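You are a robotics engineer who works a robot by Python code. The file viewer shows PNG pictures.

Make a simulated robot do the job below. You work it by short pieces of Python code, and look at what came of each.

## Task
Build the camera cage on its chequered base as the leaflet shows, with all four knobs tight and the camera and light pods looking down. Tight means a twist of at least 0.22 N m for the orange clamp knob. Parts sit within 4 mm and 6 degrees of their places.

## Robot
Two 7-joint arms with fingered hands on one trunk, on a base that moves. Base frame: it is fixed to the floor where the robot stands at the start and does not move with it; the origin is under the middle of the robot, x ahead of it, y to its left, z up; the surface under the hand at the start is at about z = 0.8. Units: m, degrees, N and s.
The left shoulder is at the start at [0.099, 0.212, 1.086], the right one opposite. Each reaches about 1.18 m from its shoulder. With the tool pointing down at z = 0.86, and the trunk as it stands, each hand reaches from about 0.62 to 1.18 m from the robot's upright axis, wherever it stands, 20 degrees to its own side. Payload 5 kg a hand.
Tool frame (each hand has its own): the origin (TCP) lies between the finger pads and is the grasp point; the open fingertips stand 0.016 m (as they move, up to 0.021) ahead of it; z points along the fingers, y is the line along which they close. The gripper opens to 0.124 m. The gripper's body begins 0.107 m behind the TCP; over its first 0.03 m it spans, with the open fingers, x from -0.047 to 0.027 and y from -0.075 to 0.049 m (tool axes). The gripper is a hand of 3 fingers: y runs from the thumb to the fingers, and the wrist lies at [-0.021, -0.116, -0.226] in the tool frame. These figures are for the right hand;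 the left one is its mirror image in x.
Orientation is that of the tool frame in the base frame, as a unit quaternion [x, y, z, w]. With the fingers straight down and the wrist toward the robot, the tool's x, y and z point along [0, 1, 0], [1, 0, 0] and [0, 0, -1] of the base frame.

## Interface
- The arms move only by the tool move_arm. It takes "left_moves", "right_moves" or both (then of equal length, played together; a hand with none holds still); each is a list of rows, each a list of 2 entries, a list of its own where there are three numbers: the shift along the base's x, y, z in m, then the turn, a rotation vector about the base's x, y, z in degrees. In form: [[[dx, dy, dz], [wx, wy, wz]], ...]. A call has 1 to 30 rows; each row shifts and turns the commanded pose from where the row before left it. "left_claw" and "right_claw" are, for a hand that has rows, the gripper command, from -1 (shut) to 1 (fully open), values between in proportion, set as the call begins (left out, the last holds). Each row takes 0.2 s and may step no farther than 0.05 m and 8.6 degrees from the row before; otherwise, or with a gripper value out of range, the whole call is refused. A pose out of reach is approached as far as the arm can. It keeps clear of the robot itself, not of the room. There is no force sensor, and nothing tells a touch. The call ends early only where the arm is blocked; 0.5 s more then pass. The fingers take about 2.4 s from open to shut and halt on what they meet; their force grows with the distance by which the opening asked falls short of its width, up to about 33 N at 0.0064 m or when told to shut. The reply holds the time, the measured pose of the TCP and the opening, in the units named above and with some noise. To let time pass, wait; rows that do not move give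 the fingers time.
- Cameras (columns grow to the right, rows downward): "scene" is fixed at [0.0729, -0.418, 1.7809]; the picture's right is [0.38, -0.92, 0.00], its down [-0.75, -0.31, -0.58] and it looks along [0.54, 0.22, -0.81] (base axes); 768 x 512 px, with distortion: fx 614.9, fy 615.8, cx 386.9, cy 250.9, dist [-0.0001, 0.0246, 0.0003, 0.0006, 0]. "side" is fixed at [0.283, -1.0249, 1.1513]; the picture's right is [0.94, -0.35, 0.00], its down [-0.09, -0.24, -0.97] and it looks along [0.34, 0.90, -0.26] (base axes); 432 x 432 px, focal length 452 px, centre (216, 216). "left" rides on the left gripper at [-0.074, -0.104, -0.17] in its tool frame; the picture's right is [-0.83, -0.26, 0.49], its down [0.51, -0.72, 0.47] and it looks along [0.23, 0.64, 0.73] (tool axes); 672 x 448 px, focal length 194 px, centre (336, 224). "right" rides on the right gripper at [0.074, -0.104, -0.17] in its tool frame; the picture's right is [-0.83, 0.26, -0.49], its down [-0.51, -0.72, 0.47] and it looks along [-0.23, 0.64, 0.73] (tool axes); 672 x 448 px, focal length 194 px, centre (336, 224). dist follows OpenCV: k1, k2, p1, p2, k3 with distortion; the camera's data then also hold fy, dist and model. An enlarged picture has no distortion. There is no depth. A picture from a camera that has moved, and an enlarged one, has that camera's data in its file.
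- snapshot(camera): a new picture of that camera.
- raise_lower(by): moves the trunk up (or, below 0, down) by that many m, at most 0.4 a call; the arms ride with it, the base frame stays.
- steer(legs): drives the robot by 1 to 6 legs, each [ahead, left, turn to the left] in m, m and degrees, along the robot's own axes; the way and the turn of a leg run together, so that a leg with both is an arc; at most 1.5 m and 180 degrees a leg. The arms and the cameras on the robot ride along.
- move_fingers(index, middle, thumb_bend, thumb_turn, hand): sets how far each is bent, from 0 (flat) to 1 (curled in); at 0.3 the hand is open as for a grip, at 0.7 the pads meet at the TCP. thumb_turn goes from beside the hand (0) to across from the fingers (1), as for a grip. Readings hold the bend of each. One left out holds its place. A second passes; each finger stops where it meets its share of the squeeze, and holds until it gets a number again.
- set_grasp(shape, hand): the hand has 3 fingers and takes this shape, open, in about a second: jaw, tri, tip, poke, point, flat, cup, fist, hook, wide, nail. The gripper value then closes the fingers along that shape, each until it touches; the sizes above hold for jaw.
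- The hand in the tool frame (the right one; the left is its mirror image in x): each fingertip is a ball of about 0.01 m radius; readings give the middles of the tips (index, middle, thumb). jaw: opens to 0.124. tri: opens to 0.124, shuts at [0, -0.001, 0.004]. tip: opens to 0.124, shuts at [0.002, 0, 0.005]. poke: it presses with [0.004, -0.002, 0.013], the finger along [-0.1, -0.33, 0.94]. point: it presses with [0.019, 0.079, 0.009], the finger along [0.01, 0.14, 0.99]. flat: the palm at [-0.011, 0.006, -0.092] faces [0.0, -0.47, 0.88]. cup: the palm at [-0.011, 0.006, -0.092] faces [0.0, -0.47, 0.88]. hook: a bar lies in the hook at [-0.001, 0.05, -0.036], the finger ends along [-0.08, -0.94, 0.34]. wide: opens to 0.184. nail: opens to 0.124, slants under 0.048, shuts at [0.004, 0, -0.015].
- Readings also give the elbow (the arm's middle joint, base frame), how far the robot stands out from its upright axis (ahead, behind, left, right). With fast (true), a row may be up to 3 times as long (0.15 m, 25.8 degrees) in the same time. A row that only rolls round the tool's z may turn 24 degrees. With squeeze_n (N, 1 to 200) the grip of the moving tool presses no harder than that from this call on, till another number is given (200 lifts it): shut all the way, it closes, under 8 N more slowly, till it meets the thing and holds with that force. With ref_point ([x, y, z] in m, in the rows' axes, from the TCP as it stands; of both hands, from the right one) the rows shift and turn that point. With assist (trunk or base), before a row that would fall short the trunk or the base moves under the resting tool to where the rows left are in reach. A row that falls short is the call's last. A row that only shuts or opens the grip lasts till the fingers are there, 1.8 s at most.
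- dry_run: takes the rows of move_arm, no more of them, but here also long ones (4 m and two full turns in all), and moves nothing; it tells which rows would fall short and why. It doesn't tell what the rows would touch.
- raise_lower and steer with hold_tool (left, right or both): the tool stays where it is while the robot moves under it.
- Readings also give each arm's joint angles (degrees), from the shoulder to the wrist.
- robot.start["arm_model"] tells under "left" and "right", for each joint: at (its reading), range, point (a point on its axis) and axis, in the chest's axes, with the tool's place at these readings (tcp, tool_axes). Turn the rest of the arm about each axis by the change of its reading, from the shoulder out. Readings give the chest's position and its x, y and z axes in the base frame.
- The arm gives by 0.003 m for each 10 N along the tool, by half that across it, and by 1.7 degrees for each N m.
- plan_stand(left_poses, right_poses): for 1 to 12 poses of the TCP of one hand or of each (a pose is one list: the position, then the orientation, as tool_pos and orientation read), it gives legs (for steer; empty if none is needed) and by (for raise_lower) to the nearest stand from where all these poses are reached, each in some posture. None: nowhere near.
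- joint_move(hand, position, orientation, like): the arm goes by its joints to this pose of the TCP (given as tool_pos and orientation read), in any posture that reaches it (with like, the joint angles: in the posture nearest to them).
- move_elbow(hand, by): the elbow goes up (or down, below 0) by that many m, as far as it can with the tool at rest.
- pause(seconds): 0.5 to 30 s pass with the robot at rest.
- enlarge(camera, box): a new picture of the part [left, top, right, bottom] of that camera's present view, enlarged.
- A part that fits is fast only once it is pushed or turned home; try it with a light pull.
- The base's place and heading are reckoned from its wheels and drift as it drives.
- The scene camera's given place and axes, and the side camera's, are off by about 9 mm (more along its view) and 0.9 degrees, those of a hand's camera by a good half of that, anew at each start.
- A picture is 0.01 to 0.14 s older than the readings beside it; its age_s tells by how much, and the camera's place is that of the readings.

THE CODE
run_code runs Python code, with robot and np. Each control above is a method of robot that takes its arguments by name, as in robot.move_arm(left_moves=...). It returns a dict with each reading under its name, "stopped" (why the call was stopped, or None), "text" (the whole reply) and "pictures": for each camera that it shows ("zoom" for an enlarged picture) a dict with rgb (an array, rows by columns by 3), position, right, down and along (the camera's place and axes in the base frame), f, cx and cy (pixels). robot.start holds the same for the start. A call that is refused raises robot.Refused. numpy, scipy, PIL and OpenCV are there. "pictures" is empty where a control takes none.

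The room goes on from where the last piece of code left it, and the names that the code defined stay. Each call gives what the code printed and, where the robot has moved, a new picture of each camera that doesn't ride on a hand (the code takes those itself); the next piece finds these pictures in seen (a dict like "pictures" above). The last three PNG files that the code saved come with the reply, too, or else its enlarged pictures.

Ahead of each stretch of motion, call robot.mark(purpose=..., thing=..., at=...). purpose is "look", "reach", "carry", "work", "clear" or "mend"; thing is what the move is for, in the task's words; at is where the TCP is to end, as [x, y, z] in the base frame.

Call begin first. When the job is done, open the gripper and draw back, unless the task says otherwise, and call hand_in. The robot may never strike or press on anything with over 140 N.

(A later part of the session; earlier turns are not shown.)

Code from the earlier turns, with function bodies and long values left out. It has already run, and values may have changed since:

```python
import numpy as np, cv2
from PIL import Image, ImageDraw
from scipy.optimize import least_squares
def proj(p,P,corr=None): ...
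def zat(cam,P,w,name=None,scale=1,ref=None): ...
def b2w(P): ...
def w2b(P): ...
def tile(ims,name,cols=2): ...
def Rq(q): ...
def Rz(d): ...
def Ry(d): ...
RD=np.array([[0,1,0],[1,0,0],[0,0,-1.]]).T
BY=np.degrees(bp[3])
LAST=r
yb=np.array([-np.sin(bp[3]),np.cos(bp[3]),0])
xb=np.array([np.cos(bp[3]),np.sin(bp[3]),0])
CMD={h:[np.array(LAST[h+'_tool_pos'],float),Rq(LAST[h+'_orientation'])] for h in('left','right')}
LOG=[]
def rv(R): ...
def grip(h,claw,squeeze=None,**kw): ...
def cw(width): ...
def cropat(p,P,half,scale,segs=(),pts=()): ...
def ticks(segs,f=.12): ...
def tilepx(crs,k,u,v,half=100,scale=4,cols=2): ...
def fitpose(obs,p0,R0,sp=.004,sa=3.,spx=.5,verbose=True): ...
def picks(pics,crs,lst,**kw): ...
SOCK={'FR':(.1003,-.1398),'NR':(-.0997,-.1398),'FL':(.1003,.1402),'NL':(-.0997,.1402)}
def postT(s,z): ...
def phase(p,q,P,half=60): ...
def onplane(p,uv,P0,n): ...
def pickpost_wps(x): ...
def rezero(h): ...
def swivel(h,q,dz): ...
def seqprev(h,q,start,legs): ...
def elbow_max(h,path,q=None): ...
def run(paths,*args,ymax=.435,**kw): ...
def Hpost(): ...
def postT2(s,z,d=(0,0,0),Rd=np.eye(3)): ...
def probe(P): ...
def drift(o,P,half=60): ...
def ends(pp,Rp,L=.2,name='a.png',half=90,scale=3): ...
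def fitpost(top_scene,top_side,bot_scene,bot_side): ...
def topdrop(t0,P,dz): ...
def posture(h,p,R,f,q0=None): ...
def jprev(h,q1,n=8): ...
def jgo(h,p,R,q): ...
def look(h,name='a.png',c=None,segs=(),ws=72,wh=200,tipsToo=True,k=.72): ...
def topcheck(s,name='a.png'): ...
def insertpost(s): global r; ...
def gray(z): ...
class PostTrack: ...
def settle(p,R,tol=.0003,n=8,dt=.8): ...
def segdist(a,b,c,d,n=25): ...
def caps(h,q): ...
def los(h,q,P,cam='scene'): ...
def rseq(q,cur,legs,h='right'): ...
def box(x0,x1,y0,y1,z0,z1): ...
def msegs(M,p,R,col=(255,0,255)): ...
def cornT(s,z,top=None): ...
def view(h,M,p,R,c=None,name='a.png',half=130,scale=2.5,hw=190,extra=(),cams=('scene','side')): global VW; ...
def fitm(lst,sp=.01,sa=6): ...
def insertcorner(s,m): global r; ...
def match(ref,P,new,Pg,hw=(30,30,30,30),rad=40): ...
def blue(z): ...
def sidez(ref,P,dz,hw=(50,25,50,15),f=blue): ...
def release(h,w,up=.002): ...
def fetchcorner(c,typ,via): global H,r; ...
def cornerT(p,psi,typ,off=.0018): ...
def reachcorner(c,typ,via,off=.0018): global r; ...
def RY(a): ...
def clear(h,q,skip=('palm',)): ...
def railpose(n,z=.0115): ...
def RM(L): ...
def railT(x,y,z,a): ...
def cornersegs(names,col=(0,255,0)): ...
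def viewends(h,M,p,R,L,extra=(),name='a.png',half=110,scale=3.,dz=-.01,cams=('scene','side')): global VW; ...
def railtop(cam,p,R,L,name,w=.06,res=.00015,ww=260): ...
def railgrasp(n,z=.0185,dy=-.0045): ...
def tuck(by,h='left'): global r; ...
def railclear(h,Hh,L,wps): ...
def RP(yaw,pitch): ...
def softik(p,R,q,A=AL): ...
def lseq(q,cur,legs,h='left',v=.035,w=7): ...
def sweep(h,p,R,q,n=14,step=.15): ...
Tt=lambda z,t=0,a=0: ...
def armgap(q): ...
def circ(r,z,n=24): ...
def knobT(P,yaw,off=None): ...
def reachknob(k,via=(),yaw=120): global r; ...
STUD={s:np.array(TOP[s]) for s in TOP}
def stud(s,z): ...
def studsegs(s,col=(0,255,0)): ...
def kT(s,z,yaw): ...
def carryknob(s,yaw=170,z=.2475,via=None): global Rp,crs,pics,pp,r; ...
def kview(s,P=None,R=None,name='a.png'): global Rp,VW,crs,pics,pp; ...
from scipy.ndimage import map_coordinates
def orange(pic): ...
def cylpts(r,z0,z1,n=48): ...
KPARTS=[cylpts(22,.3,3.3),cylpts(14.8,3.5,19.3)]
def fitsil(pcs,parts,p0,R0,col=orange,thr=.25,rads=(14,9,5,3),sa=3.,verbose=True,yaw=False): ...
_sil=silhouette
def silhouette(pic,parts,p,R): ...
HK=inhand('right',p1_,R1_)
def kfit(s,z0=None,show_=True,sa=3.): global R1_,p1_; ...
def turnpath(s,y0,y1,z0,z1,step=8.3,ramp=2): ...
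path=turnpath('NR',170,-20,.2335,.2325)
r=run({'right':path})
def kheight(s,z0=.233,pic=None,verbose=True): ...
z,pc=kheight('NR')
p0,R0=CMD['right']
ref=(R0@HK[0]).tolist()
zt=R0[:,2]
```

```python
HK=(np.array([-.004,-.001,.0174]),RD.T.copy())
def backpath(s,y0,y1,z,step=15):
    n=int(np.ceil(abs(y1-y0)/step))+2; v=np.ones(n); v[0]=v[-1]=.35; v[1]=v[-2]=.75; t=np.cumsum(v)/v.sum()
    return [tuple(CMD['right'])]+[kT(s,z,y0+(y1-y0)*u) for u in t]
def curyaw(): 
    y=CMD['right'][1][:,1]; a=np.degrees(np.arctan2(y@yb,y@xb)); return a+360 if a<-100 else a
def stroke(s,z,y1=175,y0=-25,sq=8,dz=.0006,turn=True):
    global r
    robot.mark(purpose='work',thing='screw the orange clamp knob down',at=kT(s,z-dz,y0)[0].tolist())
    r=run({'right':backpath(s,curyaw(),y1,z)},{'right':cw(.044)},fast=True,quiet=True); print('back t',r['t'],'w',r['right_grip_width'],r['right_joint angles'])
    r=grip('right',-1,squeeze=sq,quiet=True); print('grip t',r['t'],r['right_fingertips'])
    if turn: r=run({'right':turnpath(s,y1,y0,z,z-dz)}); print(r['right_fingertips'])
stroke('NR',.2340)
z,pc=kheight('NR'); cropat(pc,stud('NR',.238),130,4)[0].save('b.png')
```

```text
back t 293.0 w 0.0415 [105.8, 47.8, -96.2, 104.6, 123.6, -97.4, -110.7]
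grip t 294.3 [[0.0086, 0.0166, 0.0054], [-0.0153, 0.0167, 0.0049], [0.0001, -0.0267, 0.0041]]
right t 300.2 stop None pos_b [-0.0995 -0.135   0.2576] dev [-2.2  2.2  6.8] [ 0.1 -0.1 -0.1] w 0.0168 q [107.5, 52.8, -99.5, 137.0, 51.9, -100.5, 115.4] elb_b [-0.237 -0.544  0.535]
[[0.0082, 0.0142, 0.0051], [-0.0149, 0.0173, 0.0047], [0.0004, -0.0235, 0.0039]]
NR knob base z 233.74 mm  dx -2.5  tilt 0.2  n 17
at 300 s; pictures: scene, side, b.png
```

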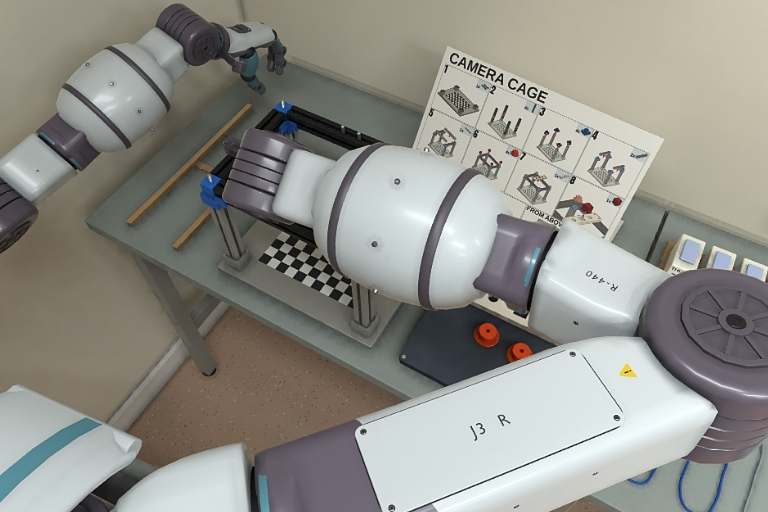

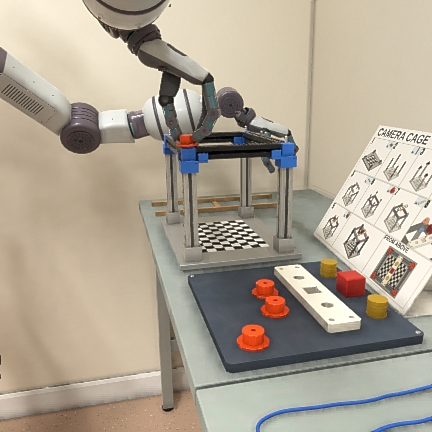

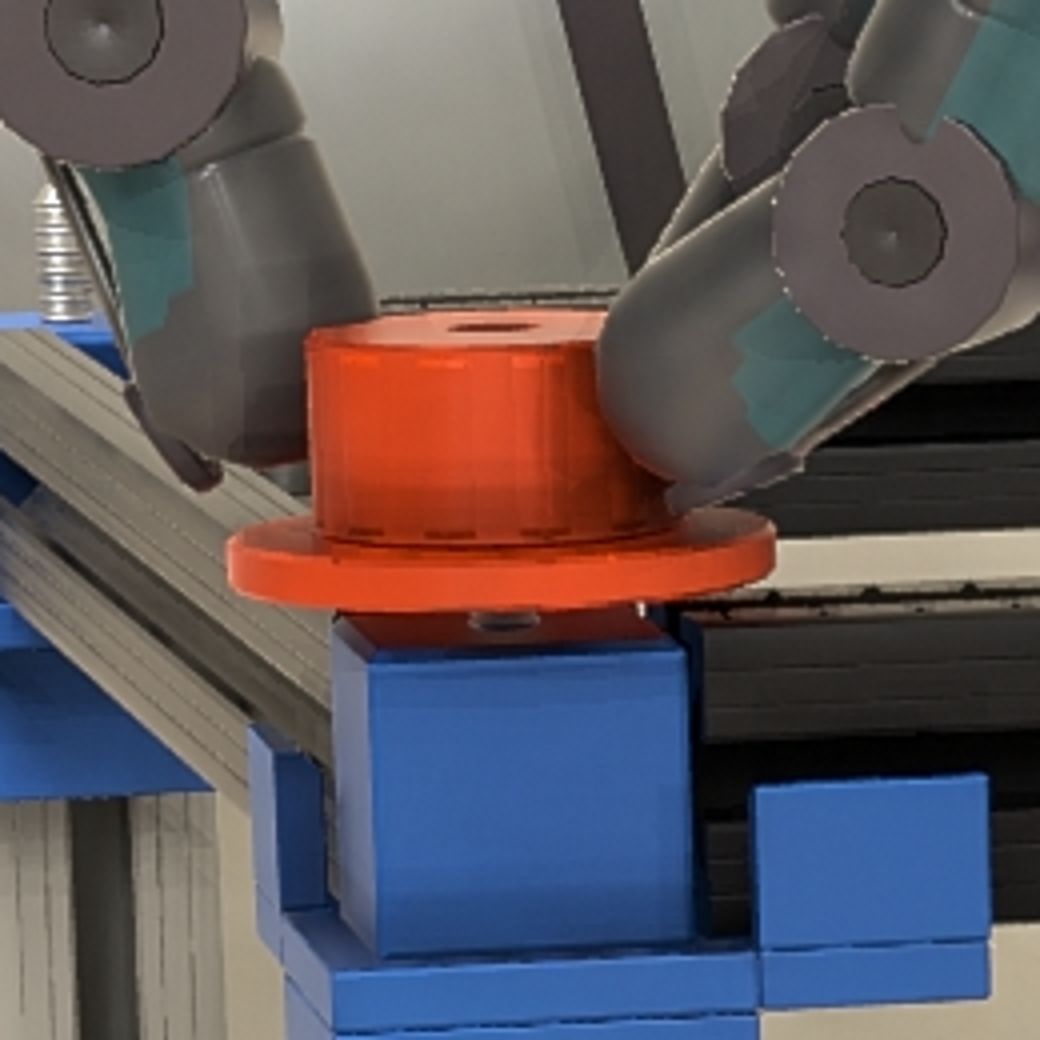

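```python
def kfromtips(r):
    T=np.array(r['right_fingertips'])[:,:2]
    s=least_squares(lambda c:np.r_[np.linalg.norm(T-c[:2],axis=1)-c[2],(c[2]-.0228)*.5,(c[0]+.004)*.35],[-.004,0,.0228]); return s.x[:2]
AX={s:np.zeros(2) for s in SOCK}; AX['NR']=np.array([.0022,0.])    # offset of the commanded axis from the stud, board axes
K0=np.array([-.004,-.001]); KZ=.0174
def axT(c,z,yaw,k): R=RY(yaw); return b2w([c[0],c[1],z])-R@np.array([k[0],k[1],KZ]),R
def ramp(n):
    v=np.ones(n); v[0]=v[-1]=.35; v[1]=v[-2]=.75; return np.cumsum(v)/v.sum()
def axisnow(k):
    p,R=CMD['right']; b=w2b(p+R@np.array([k[0],k[1],KZ])); return b[:2],b[2]
def regrip(s,z,y1=175,sq=8):
    global r,kk
    y0=curyaw(); c0,z0=axisnow(K0); c1=STUD[s]+AX[s]; t=ramp(max(4,int(np.ceil(abs(y1-y0)/15))+2))
    path=[tuple(CMD['right'])]+[axT(c0+(c1-c0)*min(1,2*u),z0+(z-z0)*u,y0+(y1-y0)*u,K0) for u in t]
    r=run({'right':path},{'right':cw(.044)},fast=True,quiet=True)
    r=grip('right',-1,squeeze=sq,quiet=True); kk=kfromtips(r)
    print(' grip t',r['t'],'k',np.round(kk*1000,1),'axis off',np.round((axisnow(kk)[0]-STUD[s])*1000,1),'dev',np.round((np.array(r['right_tool_pos'])-CMD['right'][0])*1000,1))
def turn(s,y0,dz=.0007,step=8.3,pull=.6):
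    global r
    y1=curyaw(); c0,z=axisnow(kk); c1=c0+pull*(STUD[s]+AX[s]-c0); t=ramp(max(4,int(np.ceil(abs(y1-y0)/step))+2))
    r=run({'right':[axT(c0+(c1-c0)*u,z-dz*u,y1+(y0-y1)*u,kk) for u in t]}); print(' k',np.round(kfromtips(r)*1000,1),r['right_fingertips'])
def stroke(s,zk,y1=175,y0=-25,sq=8):
    robot.mark(purpose='work',thing='screw the orange clamp knob down',at=axT(STUD[s],zk-.002,y0,K0)[0].tolist())
    regrip(s,zk-.0015,y1,sq); turn(s,y0); return kheight(s,zk-.0007)
z,pc=stroke('NR',z)
z,pc=stroke('NR',z)
cropat(pc,stud('NR',.238),130,4)[0].save('b.png')
```

```text
grip t 306.9 k [-4.9  0.3] axis off [1. 1.] dev [-3.3  2.3  5.6]
right t 312.7 stop None pos_b [-0.0977 -0.1342  0.2567] dev [-1.4  1.1  7.7] [ 0.1 -0.2 -0.3] w 0.0206 q [109.0, 52.4, -101.3, 136.9, 52.2, -99.6, 116.3] elb_b [-0.236 -0.544  0.54 ]
 k [-4.9 -0.1] [[0.0077, 0.0191, 0.0049], [-0.0166, 0.0199, 0.0052], [-0.0011, -0.0229, 0.0026]]
NR knob base z 234.07 mm  dx 0.1  tilt 1.6  n 15
 grip t 319.2 k [-4.6  0.1] axis off [1.1 0.7] dev [-2.6  1.7  7.9]
right t 325.1 stop None pos_b [-0.0991 -0.1338  0.2565] dev [-2.8  2.1  7.2] [-0.4  0.  -0.3] w 0.0206 q [110.7, 51.8, -103.3, 136.6, 52.9, -99.2, 117.2] elb_b [-0.234 -0.54   0.551]
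 k [-5.4 -0.8] [[0.0082, 0.0172, 0.0049], [-0.0159, 0.0195, 0.0047], [0.0005, -0.0227, 0.0039]]
NR knob base z 232.21 mm  dx -0.8  tilt 2.7  n 20
at 325 s; pictures: scene, side, b.png
```

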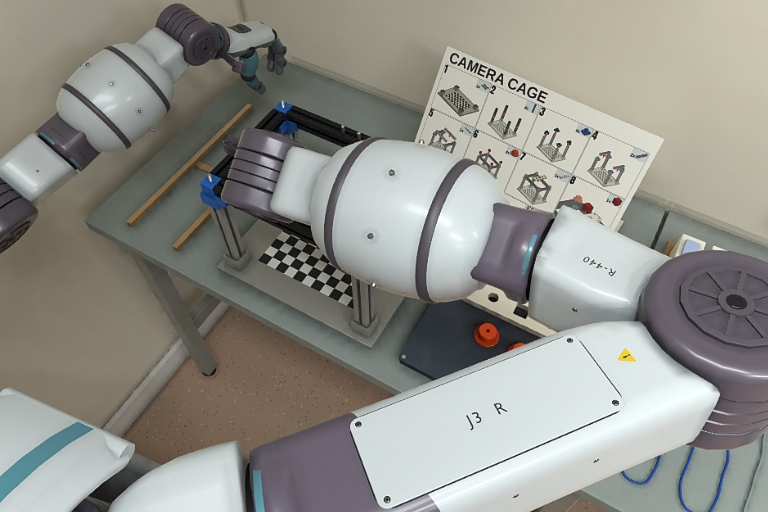

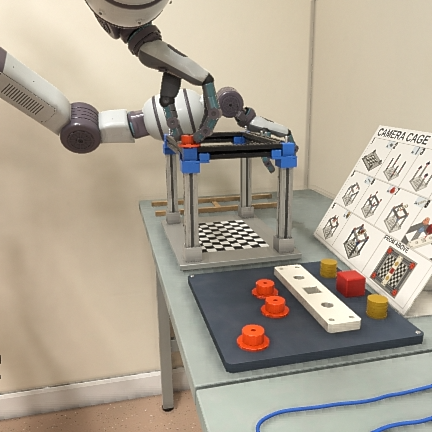

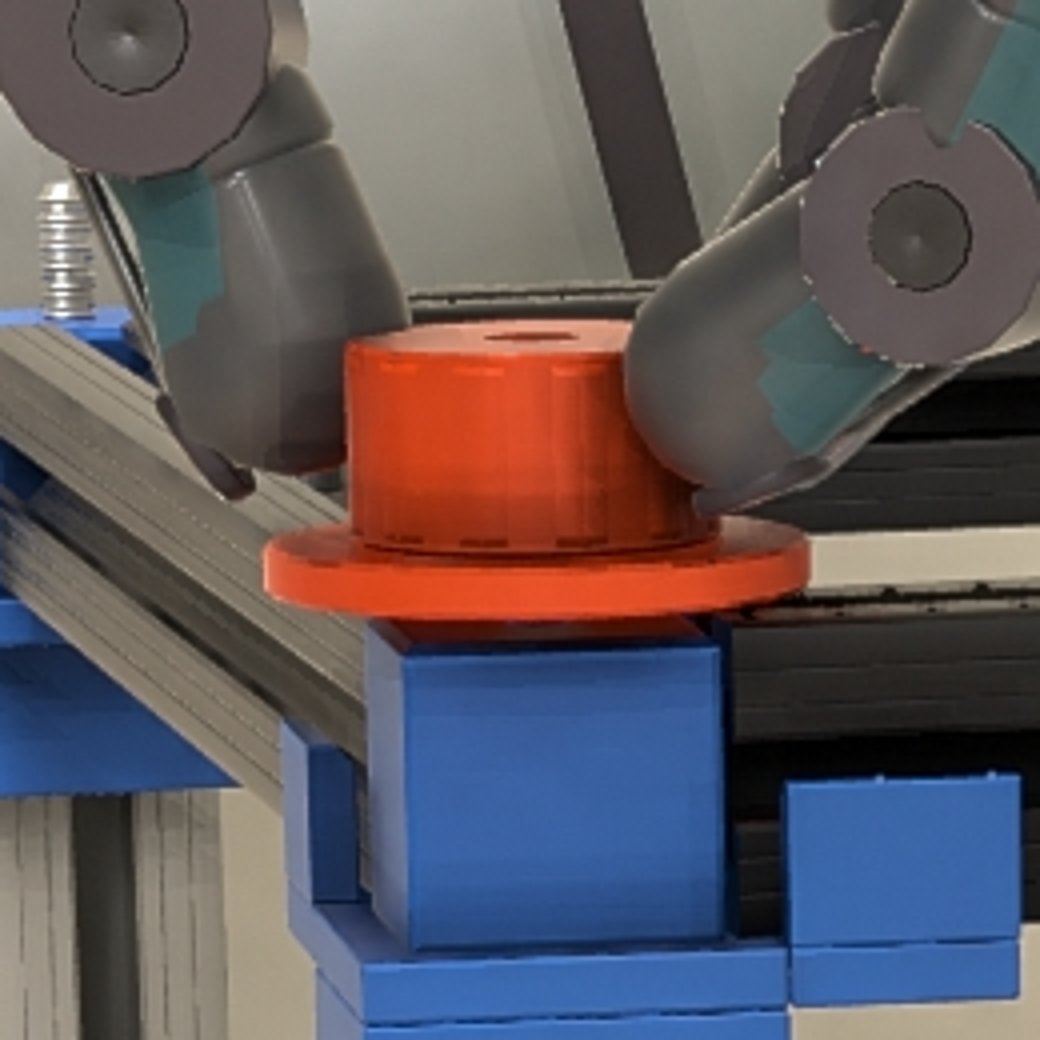

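```python
REFB={}
def blockdz(s,pc):
    P=b2w([STUD[s][0]-.017,STUD[s][1]-.017,.193])
    if s not in REFB: REFB[s]=pc
    u,mx=match(blue(REFB[s]),P,blue(pc),P,(25,45,60,45),rad=16); X=onplane(pc,u,P,yb); return (w2b(X)-w2b(P))*1000
blockdz('NR',pc); AX['NR']=np.array([.0016,.0005])
def stroke(s,zk,y1=175,y0=-25,sq=8):
    robot.mark(purpose='work',thing='screw the orange clamp knob down',at=axT(STUD[s],zk-.003,y0,K0)[0].tolist())
    regrip(s,zk-.0028,y1,sq); turn(s,y0,dz=.0012); z,pc=kheight(s,zk-.0006); print('   corner moved',np.round(blockdz(s,pc),2)); return z,pc
for zk in(.2324,.2319,.2313): z,pc=stroke('NR',zk)
cropat(pc,stud('NR',.238),130,4)[0].save('b.png')
```

```text
grip t 331.5 k [-4.  -1.1] axis off [1.7 0.4] dev [-1.6  0.8  6.4]
right t 337.4 stop None pos_b [-0.0975 -0.1343  0.2558] dev [-1.8  2.4 10. ] [-0.1  0.1 -0.7] w 0.022 q [112.2, 51.8, -105.3, 136.5, 53.3, -97.9, 117.9] elb_b [-0.234 -0.542  0.561]
 k [-3.6 -0.5] [[0.008, 0.0193, 0.0048], [-0.0149, 0.0194, 0.0047], [-0.0002, -0.0232, 0.0026]]
NR knob base z 231.44 mm  dx 1.1  tilt 0.5  n 22
   corner moved [ 0.99 -0.    0.35]
 grip t 343.7 k [-4. -0.] axis off [0.6 0.6] dev [-1.3  1.   8.6]
right t 349.6 stop None pos_b [-0.0998 -0.1353  0.2547] dev [-2.9  1.   9.4] [-0.5 -0.  -0.8] w 0.0202 q [114.4, 51.2, -107.5, 136.8, 53.8, -97.4, 119.1] elb_b [-0.229 -0.536  0.57 ]
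 k [-4.7 -1. ] [[0.008, 0.018, 0.0048], [-0.0145, 0.0198, 0.0052], [-0.0006, -0.0236, 0.0041]]
NR knob base z 230.67 mm  dx 1.5  tilt 2.0  n 21
   corner moved [-0.73 -0.   -0.17]
 grip t 356.0 k [-4.4 -1.3] axis off [2.  0.8] dev [-1.2  2.4  9.1]
right t 361.9 stop None pos_b [-0.0974 -0.1347  0.2544] dev [-2.3  1.7  9.7] [-0.2 -0.1 -0.7] w 0.0208 q [116.2, 50.9, -109.5, 136.5, 54.3, -95.9, 119.6] elb_b [-0.231 -0.535  0.577]
 k [-4.4 -0.4] [[0.0084, 0.0178, 0.0048], [-0.0165, 0.0183, 0.0055], [-0.0006, -0.0224, 0.0029]]
NR knob base z 231.10 mm  dx 3.6  tilt 2.2  n 21
   corner moved [0.83 0.   0.7 ]
at 362 s; pictures: scene, side, b.png
```

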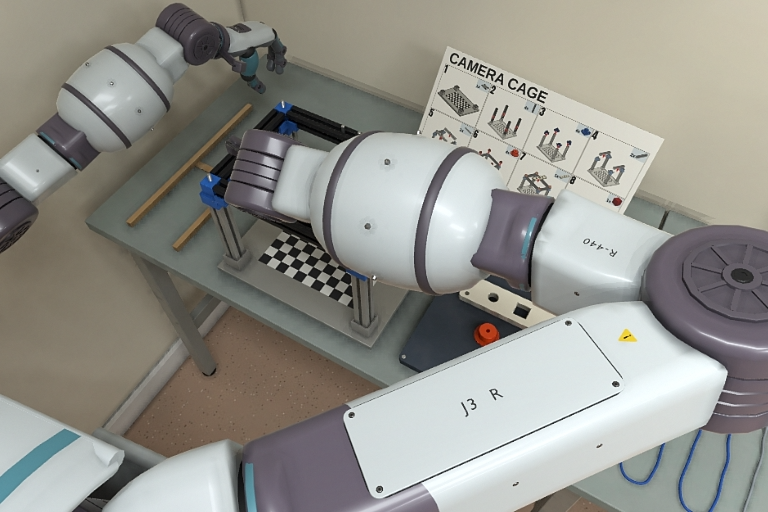

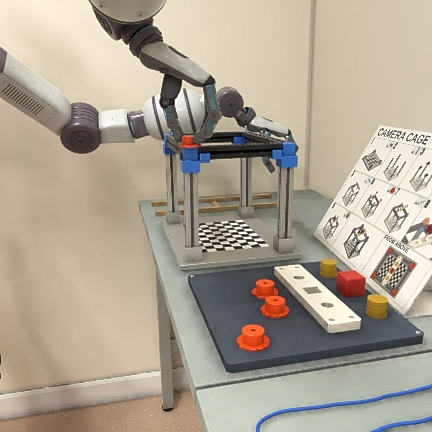

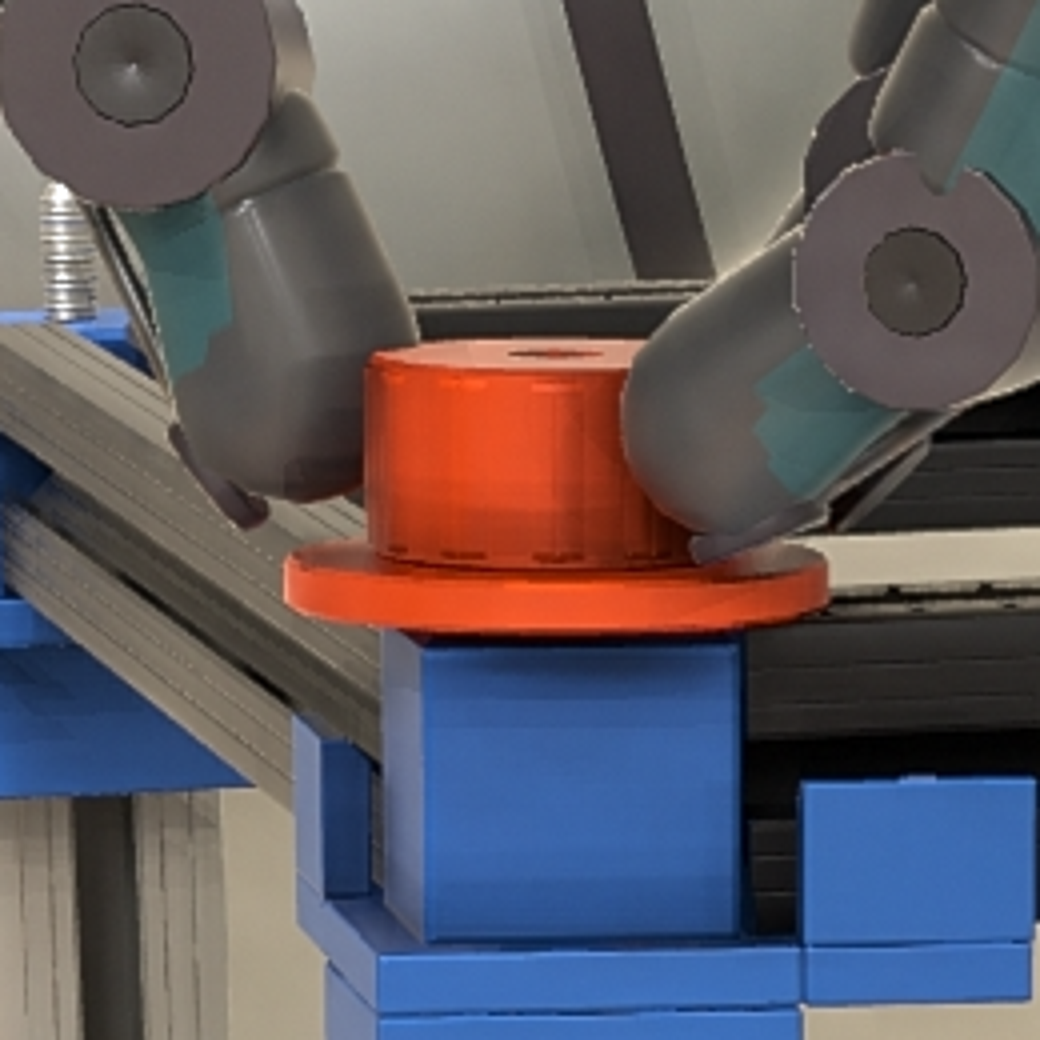

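```python
for h,p,R,r_ in LOG[-26:]:
    print(h,r_['t'],np.round((np.array(r_[h+'_tool_pos'])-p)*1000,1),np.round(np.degrees(rv(Rq(r_[h+'_orientation'])@R.T)),1),r_['chest position'],r_['robot x, y, heading'])
```

```text
left 271.4 [-4.   4.5  5.7] [ 0.2  0.  -0.1] [0.0163, -0.0007, 1.3458] [0.0016, 0.0003, -0.1]
right 274.2 [-2.8  2.   5.8] [ 0.1 -0.1 -0.1] [0.0161, -0.0006, 1.3464] [0.0016, 0.0003, -0.1]
right 275.0 [-2.3  1.7  6.5] [ 0.1 -0.1 -0.1] [0.016, -0.0007, 1.3464] [0.0016, 0.0003, -0.1]
right 276.3 [-2.3  1.6  6.9] [ 0.  -0.1 -0.1] [0.016, -0.0007, 1.3464] [0.0016, 0.0003, -0.1]
right 279.8 [-1.   2.2  6.1] [ 0.3 -0.  -0.2] [0.0161, -0.0005, 1.3464] [0.0016, 0.0003, -0.1]
right 281.6 [-3.   1.7  4.5] [ 0.4 -0.  -0.2] [0.016, -0.0007, 1.3463] [0.0016, 0.0003, -0.1]
right 282.7 [-4.7  3.1  7.6] [ 0.4 -0.  -0.2] [0.0148, 0.0005, 1.3481] [0.0016, 0.0003, -0.1]
right 288.1 [-3.5  2.3  6.2] [-0.4  0.   0.2] [0.0135, 0.0007, 1.3486] [0.0016, 0.0003, -0.1]
right 293.0 [-3.2  1.7  7.4] [ 0.6 -0.1 -0. ] [0.0156, -0.0003, 1.347] [0.0016, 0.0003, -0.1]
right 294.3 [-3.1  1.7  7.5] [ 0.3 -0.2 -0. ] [0.0153, -0.0004, 1.3471] [0.0016, 0.0003, -0.1]
right 300.2 [-2.2  2.2  6.8] [ 0.1 -0.1 -0.1] [0.0167, -0.0003, 1.3477] [0.0016, 0.0003, -0.1]
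right 305.3 [-3.4  2.6  6.1] [ 0.5  0.1 -0.3] [0.0162, -0.0002, 1.3482] [0.0016, 0.0003, -0.1]
right 306.9 [-3.3  2.3  5.6] [ 0.4  0.3 -0.4] [0.0164, -0.0004, 1.3482] [0.0016, 0.0003, -0.1]
right 312.7 [-1.4  1.1  7.7] [ 0.1 -0.2 -0.3] [0.017, -0.0003, 1.3475] [0.0016, 0.0003, -0.1]
right 317.9 [-2.6  1.7  8. ] [ 0.5 -0.1 -0.6] [0.0143, -0.0005, 1.3477] [0.0016, 0.0003, -0.1]
right 319.2 [-2.6  1.7  7.9] [ 0.3  0.1 -0.7] [0.0145, -0.0005, 1.3476] [0.0016, 0.0003, -0.1]
right 325.1 [-2.8  2.1  7.2] [-0.4  0.  -0.3] [0.0146, -0.0003, 1.3474] [0.0016, 0.0003, -0.1]
right 330.0 [-1.6  1.   6.5] [ 0.5 -0.2 -0.5] [0.0138, -0.0004, 1.3482] [0.0016, 0.0003, -0.1]
right 331.5 [-1.6  0.8  6.4] [ 0.2 -0.1 -0.5] [0.0139, -0.0004, 1.3482] [0.0016, 0.0003, -0.1]
right 337.4 [-1.8  2.4 10. ] [-0.1  0.1 -0.7] [0.0146, -0.0003, 1.3474] [0.0016, 0.0003, -0.1]
right 342.2 [-1.4  1.3  8.4] [ 0.5  0.1 -0.7] [0.0159, 0.0012, 1.3469] [0.0015, 0.0003, -0.1]
right 343.7 [-1.3  1.   8.6] [ 0.3 -0.  -0.9] [0.016, 0.0008, 1.347] [0.0016, 0.0003, -0.1]
right 349.6 [-2.9  1.   9.4] [-0.5 -0.  -0.8] [0.0161, -0.0005, 1.3459] [0.0016, 0.0003, -0.1]
right 354.7 [-1.4  2.5  9. ] [ 0.5  0.3 -0.9] [0.0155, -0.0002, 1.3462] [0.0016, 0.0003, -0.1]
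right 356.0 [-1.2  2.4  9.1] [ 0.3  0.2 -1.1] [0.0156, -0.0004, 1.3462] [0.0016, 0.0003, -0.1]
right 361.9 [-2.3  1.7  9.7] [-0.2 -0.1 -0.7] [0.0156, -0.0006, 1.3458] [0.0016, 0.0003, -0.1]
at 362 s; pictures: none, as the robot has not moved
```

```python
def sync(h,r,dz=.0058):
    p,R=CMD[h]; d=np.array(r[h+'_tool_pos'])-p; a=np.degrees(rv(Rq(r[h+'_orientation'])@R.T))[2]
    CMD[h]=[p+[0,0,d[2]-dz],Rz(a)@R]
sync('right',LAST)
def regrip(s,z,y1=175,sq=8,k0=None):
    global r,kk,Y0
    k0=K0 if k0 is None else np.array(k0)
    y0=curyaw(); c0,z0=axisnow(k0); c1=STUD[s]+AX[s]; t=ramp(max(4,int(np.ceil(abs(y1-y0)/15))+2))
    path=[tuple(CMD['right'])]+[axT(c0+(c1-c0)*min(1,2*u),z0+(z-z0)*u,y0+(y1-y0)*u,k0) for u in t]
    r=run({'right':path},{'right':cw(.044)},fast=True,quiet=True); d=(np.array(r['right_tool_pos'])-CMD['right'][0])*1000
    sync('right',r)
    r=grip('right',-1,squeeze=sq,quiet=True); kk=kfromtips(r)
    print(' grip t',r['t'],'k',np.round(kk*1000,1),'axis off',np.round((axisnow(kk)[0]-STUD[s])*1000,1),'dev',np.round(d,1),r['right_fingertips'])
def kfromtips(r):
    T=np.array(r['right_fingertips'])[:,:2]
    s=least_squares(lambda c:np.r_[np.linalg.norm(T-c[:2],axis=1)-c[2],(c[2]-.0228)*.5,(c[0]+.003)*.2],[-.004,0,.0228]); return s.x[:2]
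AX['NR']=np.array([.0008,.0005])
robot.mark(purpose='work',thing='screw the orange clamp knob down',at=axT(STUD['NR'],.229,-25,K0)[0].tolist())
regrip('NR',.2305-.0012,175,8,k0=(-.002,-.001))
for y in(110,45,-25):
    turn('NR',y,dz=.0003,pull=.3); z,pc=kheight('NR',.2305); print('   corner moved',np.round(blockdz('NR',pc),2))
cropat(pc,stud('NR',.238),130,4)[0].save('b.png')
```

```text
grip t 368.3 k [-4.4 -2.2] axis off [2.2 2.8] dev [-2.7  2.3  7.9] [[0.0086, 0.0174, 0.0052], [-0.0158, 0.0186, 0.0049], [-0.0003, -0.0255, 0.0033]]
right t 370.8 stop None pos_b [-0.1055 -0.1361  0.2537] dev [-2.5  1.6  5.2] [-0.1 -0.5  0.1] w 0.019 q [114.3, 61.7, -107.2, 115.5, 122.2, -58.1, -62.1] elb_b [-0.292 -0.6    0.558]
 k [-3.  -2.6] [[0.0096, 0.0164, 0.0051], [-0.0157, 0.0164, 0.0052], [-0.0002, -0.0253, 0.0041]]
NR knob base z 230.67 mm  dx -1.0  tilt -0.0  n 22
   corner moved [-0.95 -0.    0.4 ]
right t 373.3 stop None pos_b [-0.1013 -0.1324  0.2523] dev [-1.3  1.6  4.1] [ 0.  -0.3 -0. ] w 0.0193 q [121.2, 67.9, -114.8, 133.6, 64.7, -46.7, 37.7] elb_b [-0.339 -0.631  0.569]
 k [-7.5 -3. ] [[0.0076, 0.0142, 0.005], [-0.0162, 0.0186, 0.0051], [0.0014, -0.0244, 0.0033]]
NR knob base z 230.44 mm  dx 1.7  tilt 0.8  n 21
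   corner moved [1.69 0.   0.27]
right t 376.1 stop None pos_b [-0.0971 -0.1336  0.2548] dev [-2.3  2.4  6.9] [-0.4  0.   0.2] w 0.0175 q [114.4, 51.2, -108.4, 136.4, 53.3, -95.9, 118.2] elb_b [-0.233 -0.536  0.572]
 k [-8.1 -2.8] [[0.0087, 0.0121, 0.0049], [-0.0162, 0.0186, 0.0051], [0.0021, -0.023, 0.0034]]
NR knob base z 230.24 mm  dx 0.3  tilt 0.4  n 22
   corner moved [-1.76 -0.   -0.28]
at 376 s; pictures: scene, side, b.png
```

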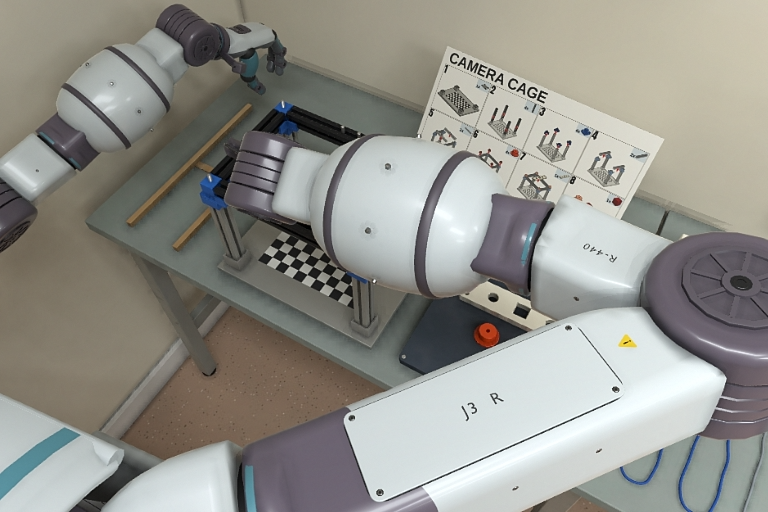

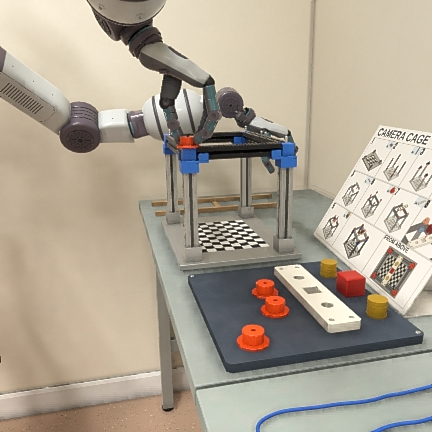

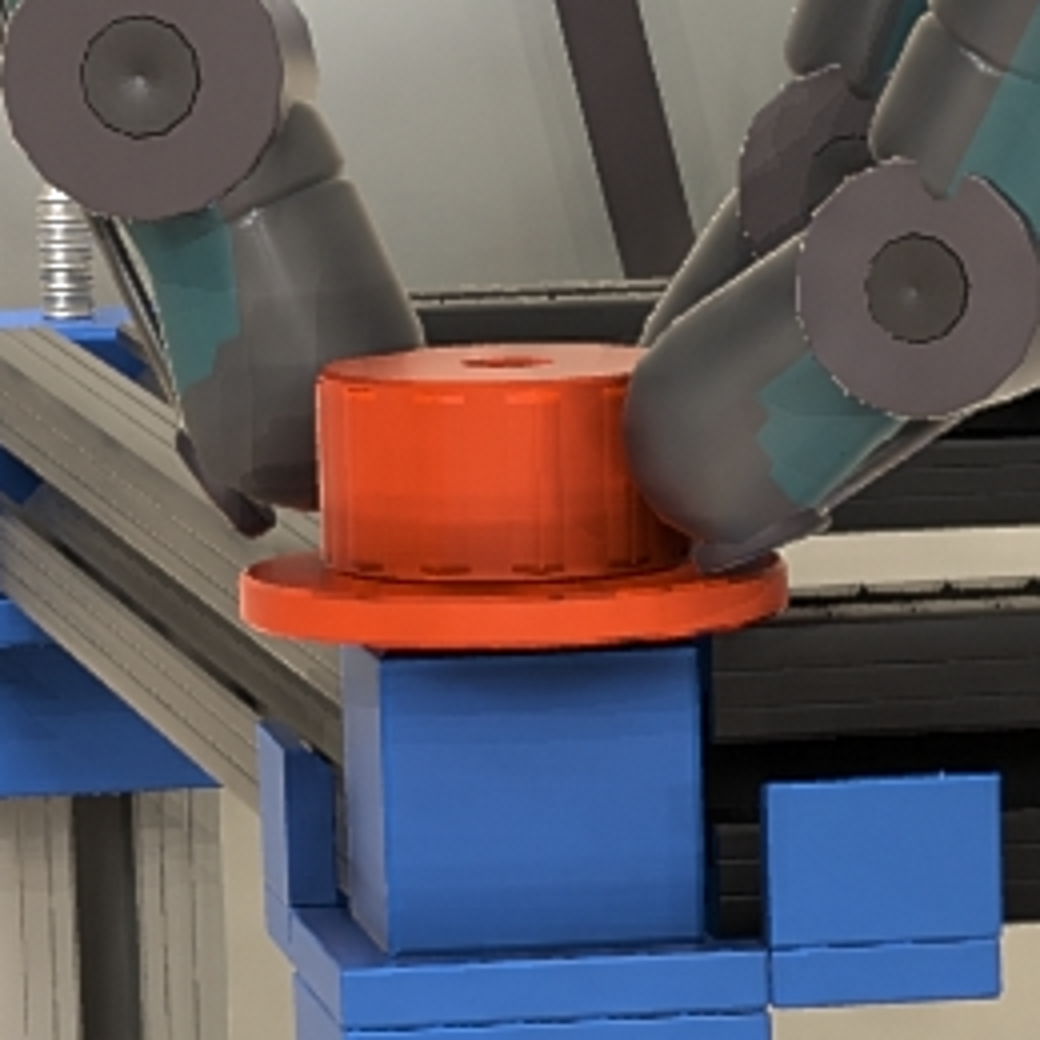

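```python
def yawdev(n=1):
    return np.degrees(rv(Rq(LAST['right_orientation'])@CMD['right'][1].T))
def strip(s,pc,z=.2302):
    """the knob's side unrolled, to follow its facets"""
    c=stud(s,z); d=pc['position']-c; a0=np.arctan2(d[1],d[0]); A_,Z=np.meshgrid(a0+np.radians(np.arange(-70,70,.2)),np.arange(.0215,.002,-.0001))
    uv=proj(pc,c+np.stack([.015*np.cos(A_),.015*np.sin(A_),Z],-1)).astype(np.float32)
    return Image.fromarray(cv2.remap(pc['rgb'],uv[...,0],uv[...,1],cv2.INTER_CUBIC))
AX['NR']=np.array([.0012,.0005])
robot.mark(purpose='work',thing='tighten the orange clamp knob',at=axT(STUD['NR'],.229,100,K0)[0].tolist())
regrip('NR',.2302-.0012,178,20,k0=(-.003,-.001)); print(np.round(yawdev(),2))
ims=[cropat(zat('side',stud('NR',.24),72),stud('NR',.24),100,3)[0]]
for y in(166,154):
    turn('NR',y,dz=.0001,pull=.1,step=4); ims.append(cropat(zat('side',stud('NR',.24),72),stud('NR',.24),100,3)[0])
tile(ims,'b.png',3)
```

```text
grip t 382.5 k [-3.5 -0.1] axis off [0.3 1. ] dev [-0.6  1.5  4.7] [[0.0085, 0.0205, 0.0052], [-0.0151, 0.0208, 0.0041], [0.0001, -0.0237, 0.0034]]
[ 0.35  0.3  -0.09]
right t 384.2 stop None pos_b [-0.1007 -0.1414  0.2509] dev [-0.4  1.2  5.7] [ 0.4  0.2 -0. ] w 0.0209 q [111.1, 48.5, -104.2, 104.3, 127.5, -89.6, -107.2] elb_b [-0.215 -0.519  0.555]
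 k [-2.8  1.1] [[0.01, 0.019, 0.0039], [-0.0148, 0.0195, 0.004], [-0.0015, -0.0208, 0.0037]]
right t 385.4 stop None pos_b [-0.1018 -0.141   0.2525] dev [-0.8  1.4  7.4] [ 0.1 -0.4  0.4] w 0.0208 q [111.5, 51.3, -104.5, 105.8, 128.3, -83.6, -99.0] elb_b [-0.232 -0.535  0.555]
 k [-3.4  1.1] [[0.0091, 0.0189, 0.0045], [-0.016, 0.0188, 0.004], [-0.0016, -0.0206, 0.0032]]
at 385 s; pictures: scene, side, b.png
```

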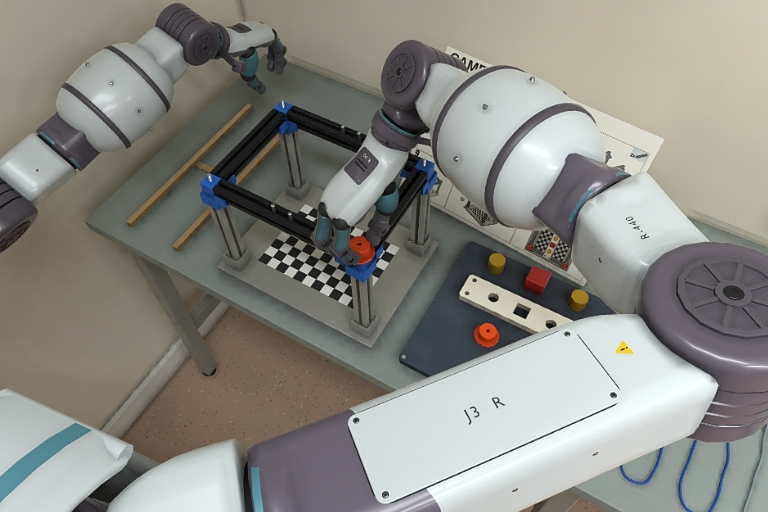

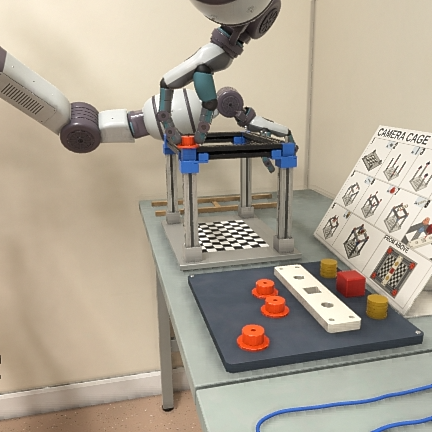

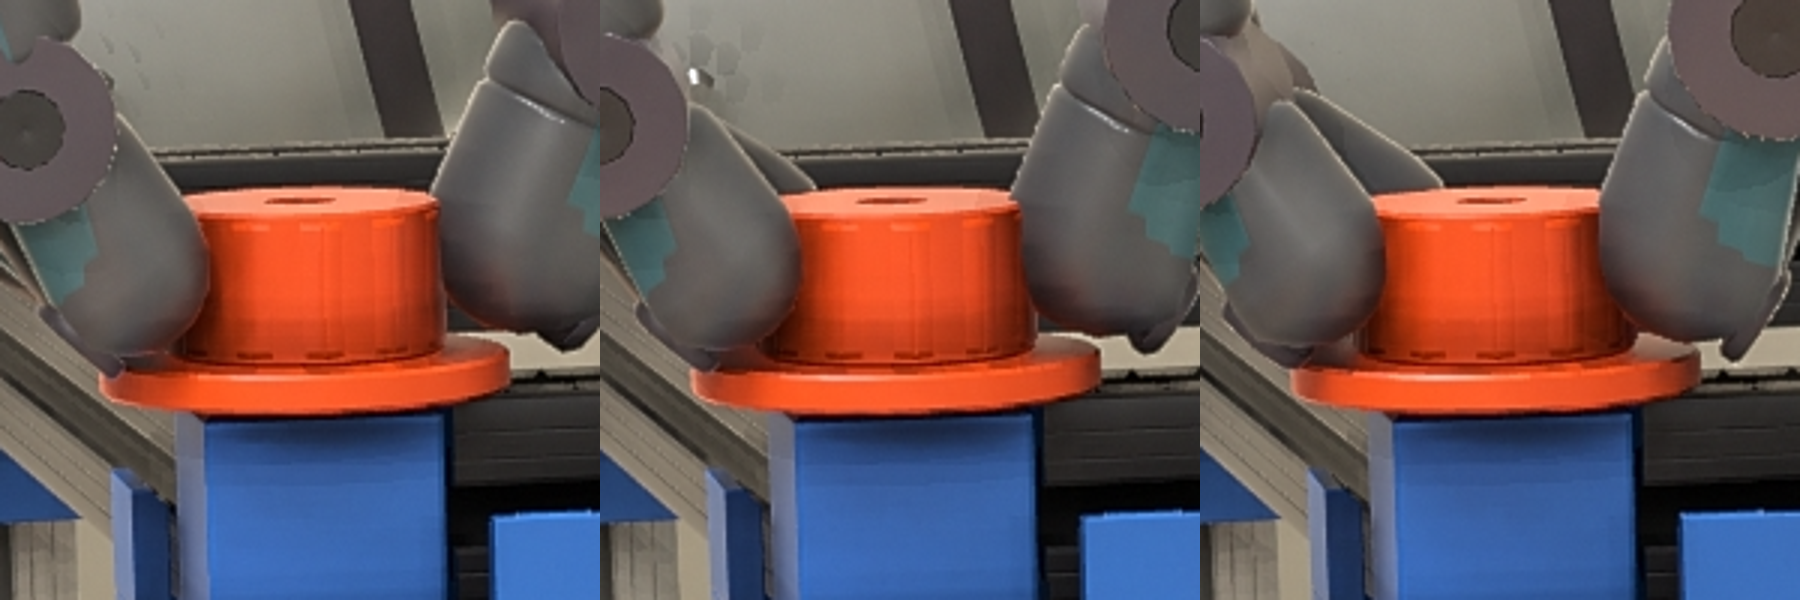

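```python
def kstate(s,z0=.2302):
    P=stud(s,z0); pc=zat('side',stud(s,.238),72); m=orange(pc)
    # flange's left and right edge give the axis, its lower edge the height
    u0=proj(pc,P+[0,0,.0018]); row=m[int(round(u0[1]))-2:int(round(u0[1]))+3].mean(0); i0=int(u0[0]); ix=np.where(row[max(i0-110,0):i0+110]>.25)[0]+max(i0-110,0)
    uc=(ix.min()+ix.max())/2; c=onplane(pc,np.array([uc,u0[1]]),P,yb); c[2]=P[2]
    d=pc['position']-c; a0=np.arctan2(d[1],d[0]); aa=np.arange(-60,60,.2); A_,Z=np.meshgrid(a0+np.radians(aa),np.arange(.0215,.001,-.0001))
    uv=proj(pc,c+np.stack([.015*np.cos(A_),.015*np.sin(A_),Z],-1)).astype(np.float32)
    im=Image.fromarray(cv2.remap(pc['rgb'],uv[...,0],uv[...,1],cv2.INTER_CUBIC)); dr=ImageDraw.Draw(im)
    for k in range(0,600,50): dr.line([k,0,k,8 if k!=300 else 16],fill=(0,255,0))
    return im
ims=[kstate('NR')]
r=grip('right',-1,squeeze=200); print(r['right_fingertips']); ims.append(kstate('NR')); kk=kfromtips(r)
for y in(144,134):
    turn('NR',y,dz=.0,pull=.0,step=4); ims.append(kstate('NR'))
tile([i.resize((1200,410)) for i in ims],'b.png',1)
```

```text
right t 386.0 stop None pos_b [-0.1022 -0.1405  0.2526] dev [-1.1  1.9  7.5] [ 0.2 -0.   0.1] w 0.0185 q [111.5, 51.3, -104.4, 105.8, 128.5, -83.5, -98.8] elb_b [-0.233 -0.535  0.555]
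[[0.0102, 0.0183, 0.0051], [-0.0164, 0.0182, 0.0042], [0.0, -0.0204, 0.0031]]
right t 387.4 stop None pos_b [-0.1041 -0.1415  0.2531] dev [-2.6  1.   8. ] [ 0.2 -0.3  0.4] w 0.0173 q [112.3, 53.7, -105.1, 107.4, 128.8, -78.0, -91.9] elb_b [-0.246 -0.549  0.557]
 k [-3.   0.6] [[0.0102, 0.0183, 0.0051], [-0.0164, 0.0182, 0.0042], [-0.0006, -0.0214, 0.0025]]
right t 388.9 stop None pos_b [-0.1041 -0.1413  0.2528] dev [-2.1  0.9  7.7] [ 0.4 -0.   0.4] w 0.0172 q [112.5, 56.3, -105.8, 109.2, 128.5, -72.3, -84.5] elb_b [-0.262 -0.564  0.556]
 k [-4.4  1. ] [[0.0106, 0.017, 0.0051], [-0.0157, 0.0198, 0.0037], [-0.0014, -0.0207, 0.0035]]
at 389 s; pictures: scene, side, b.png
```

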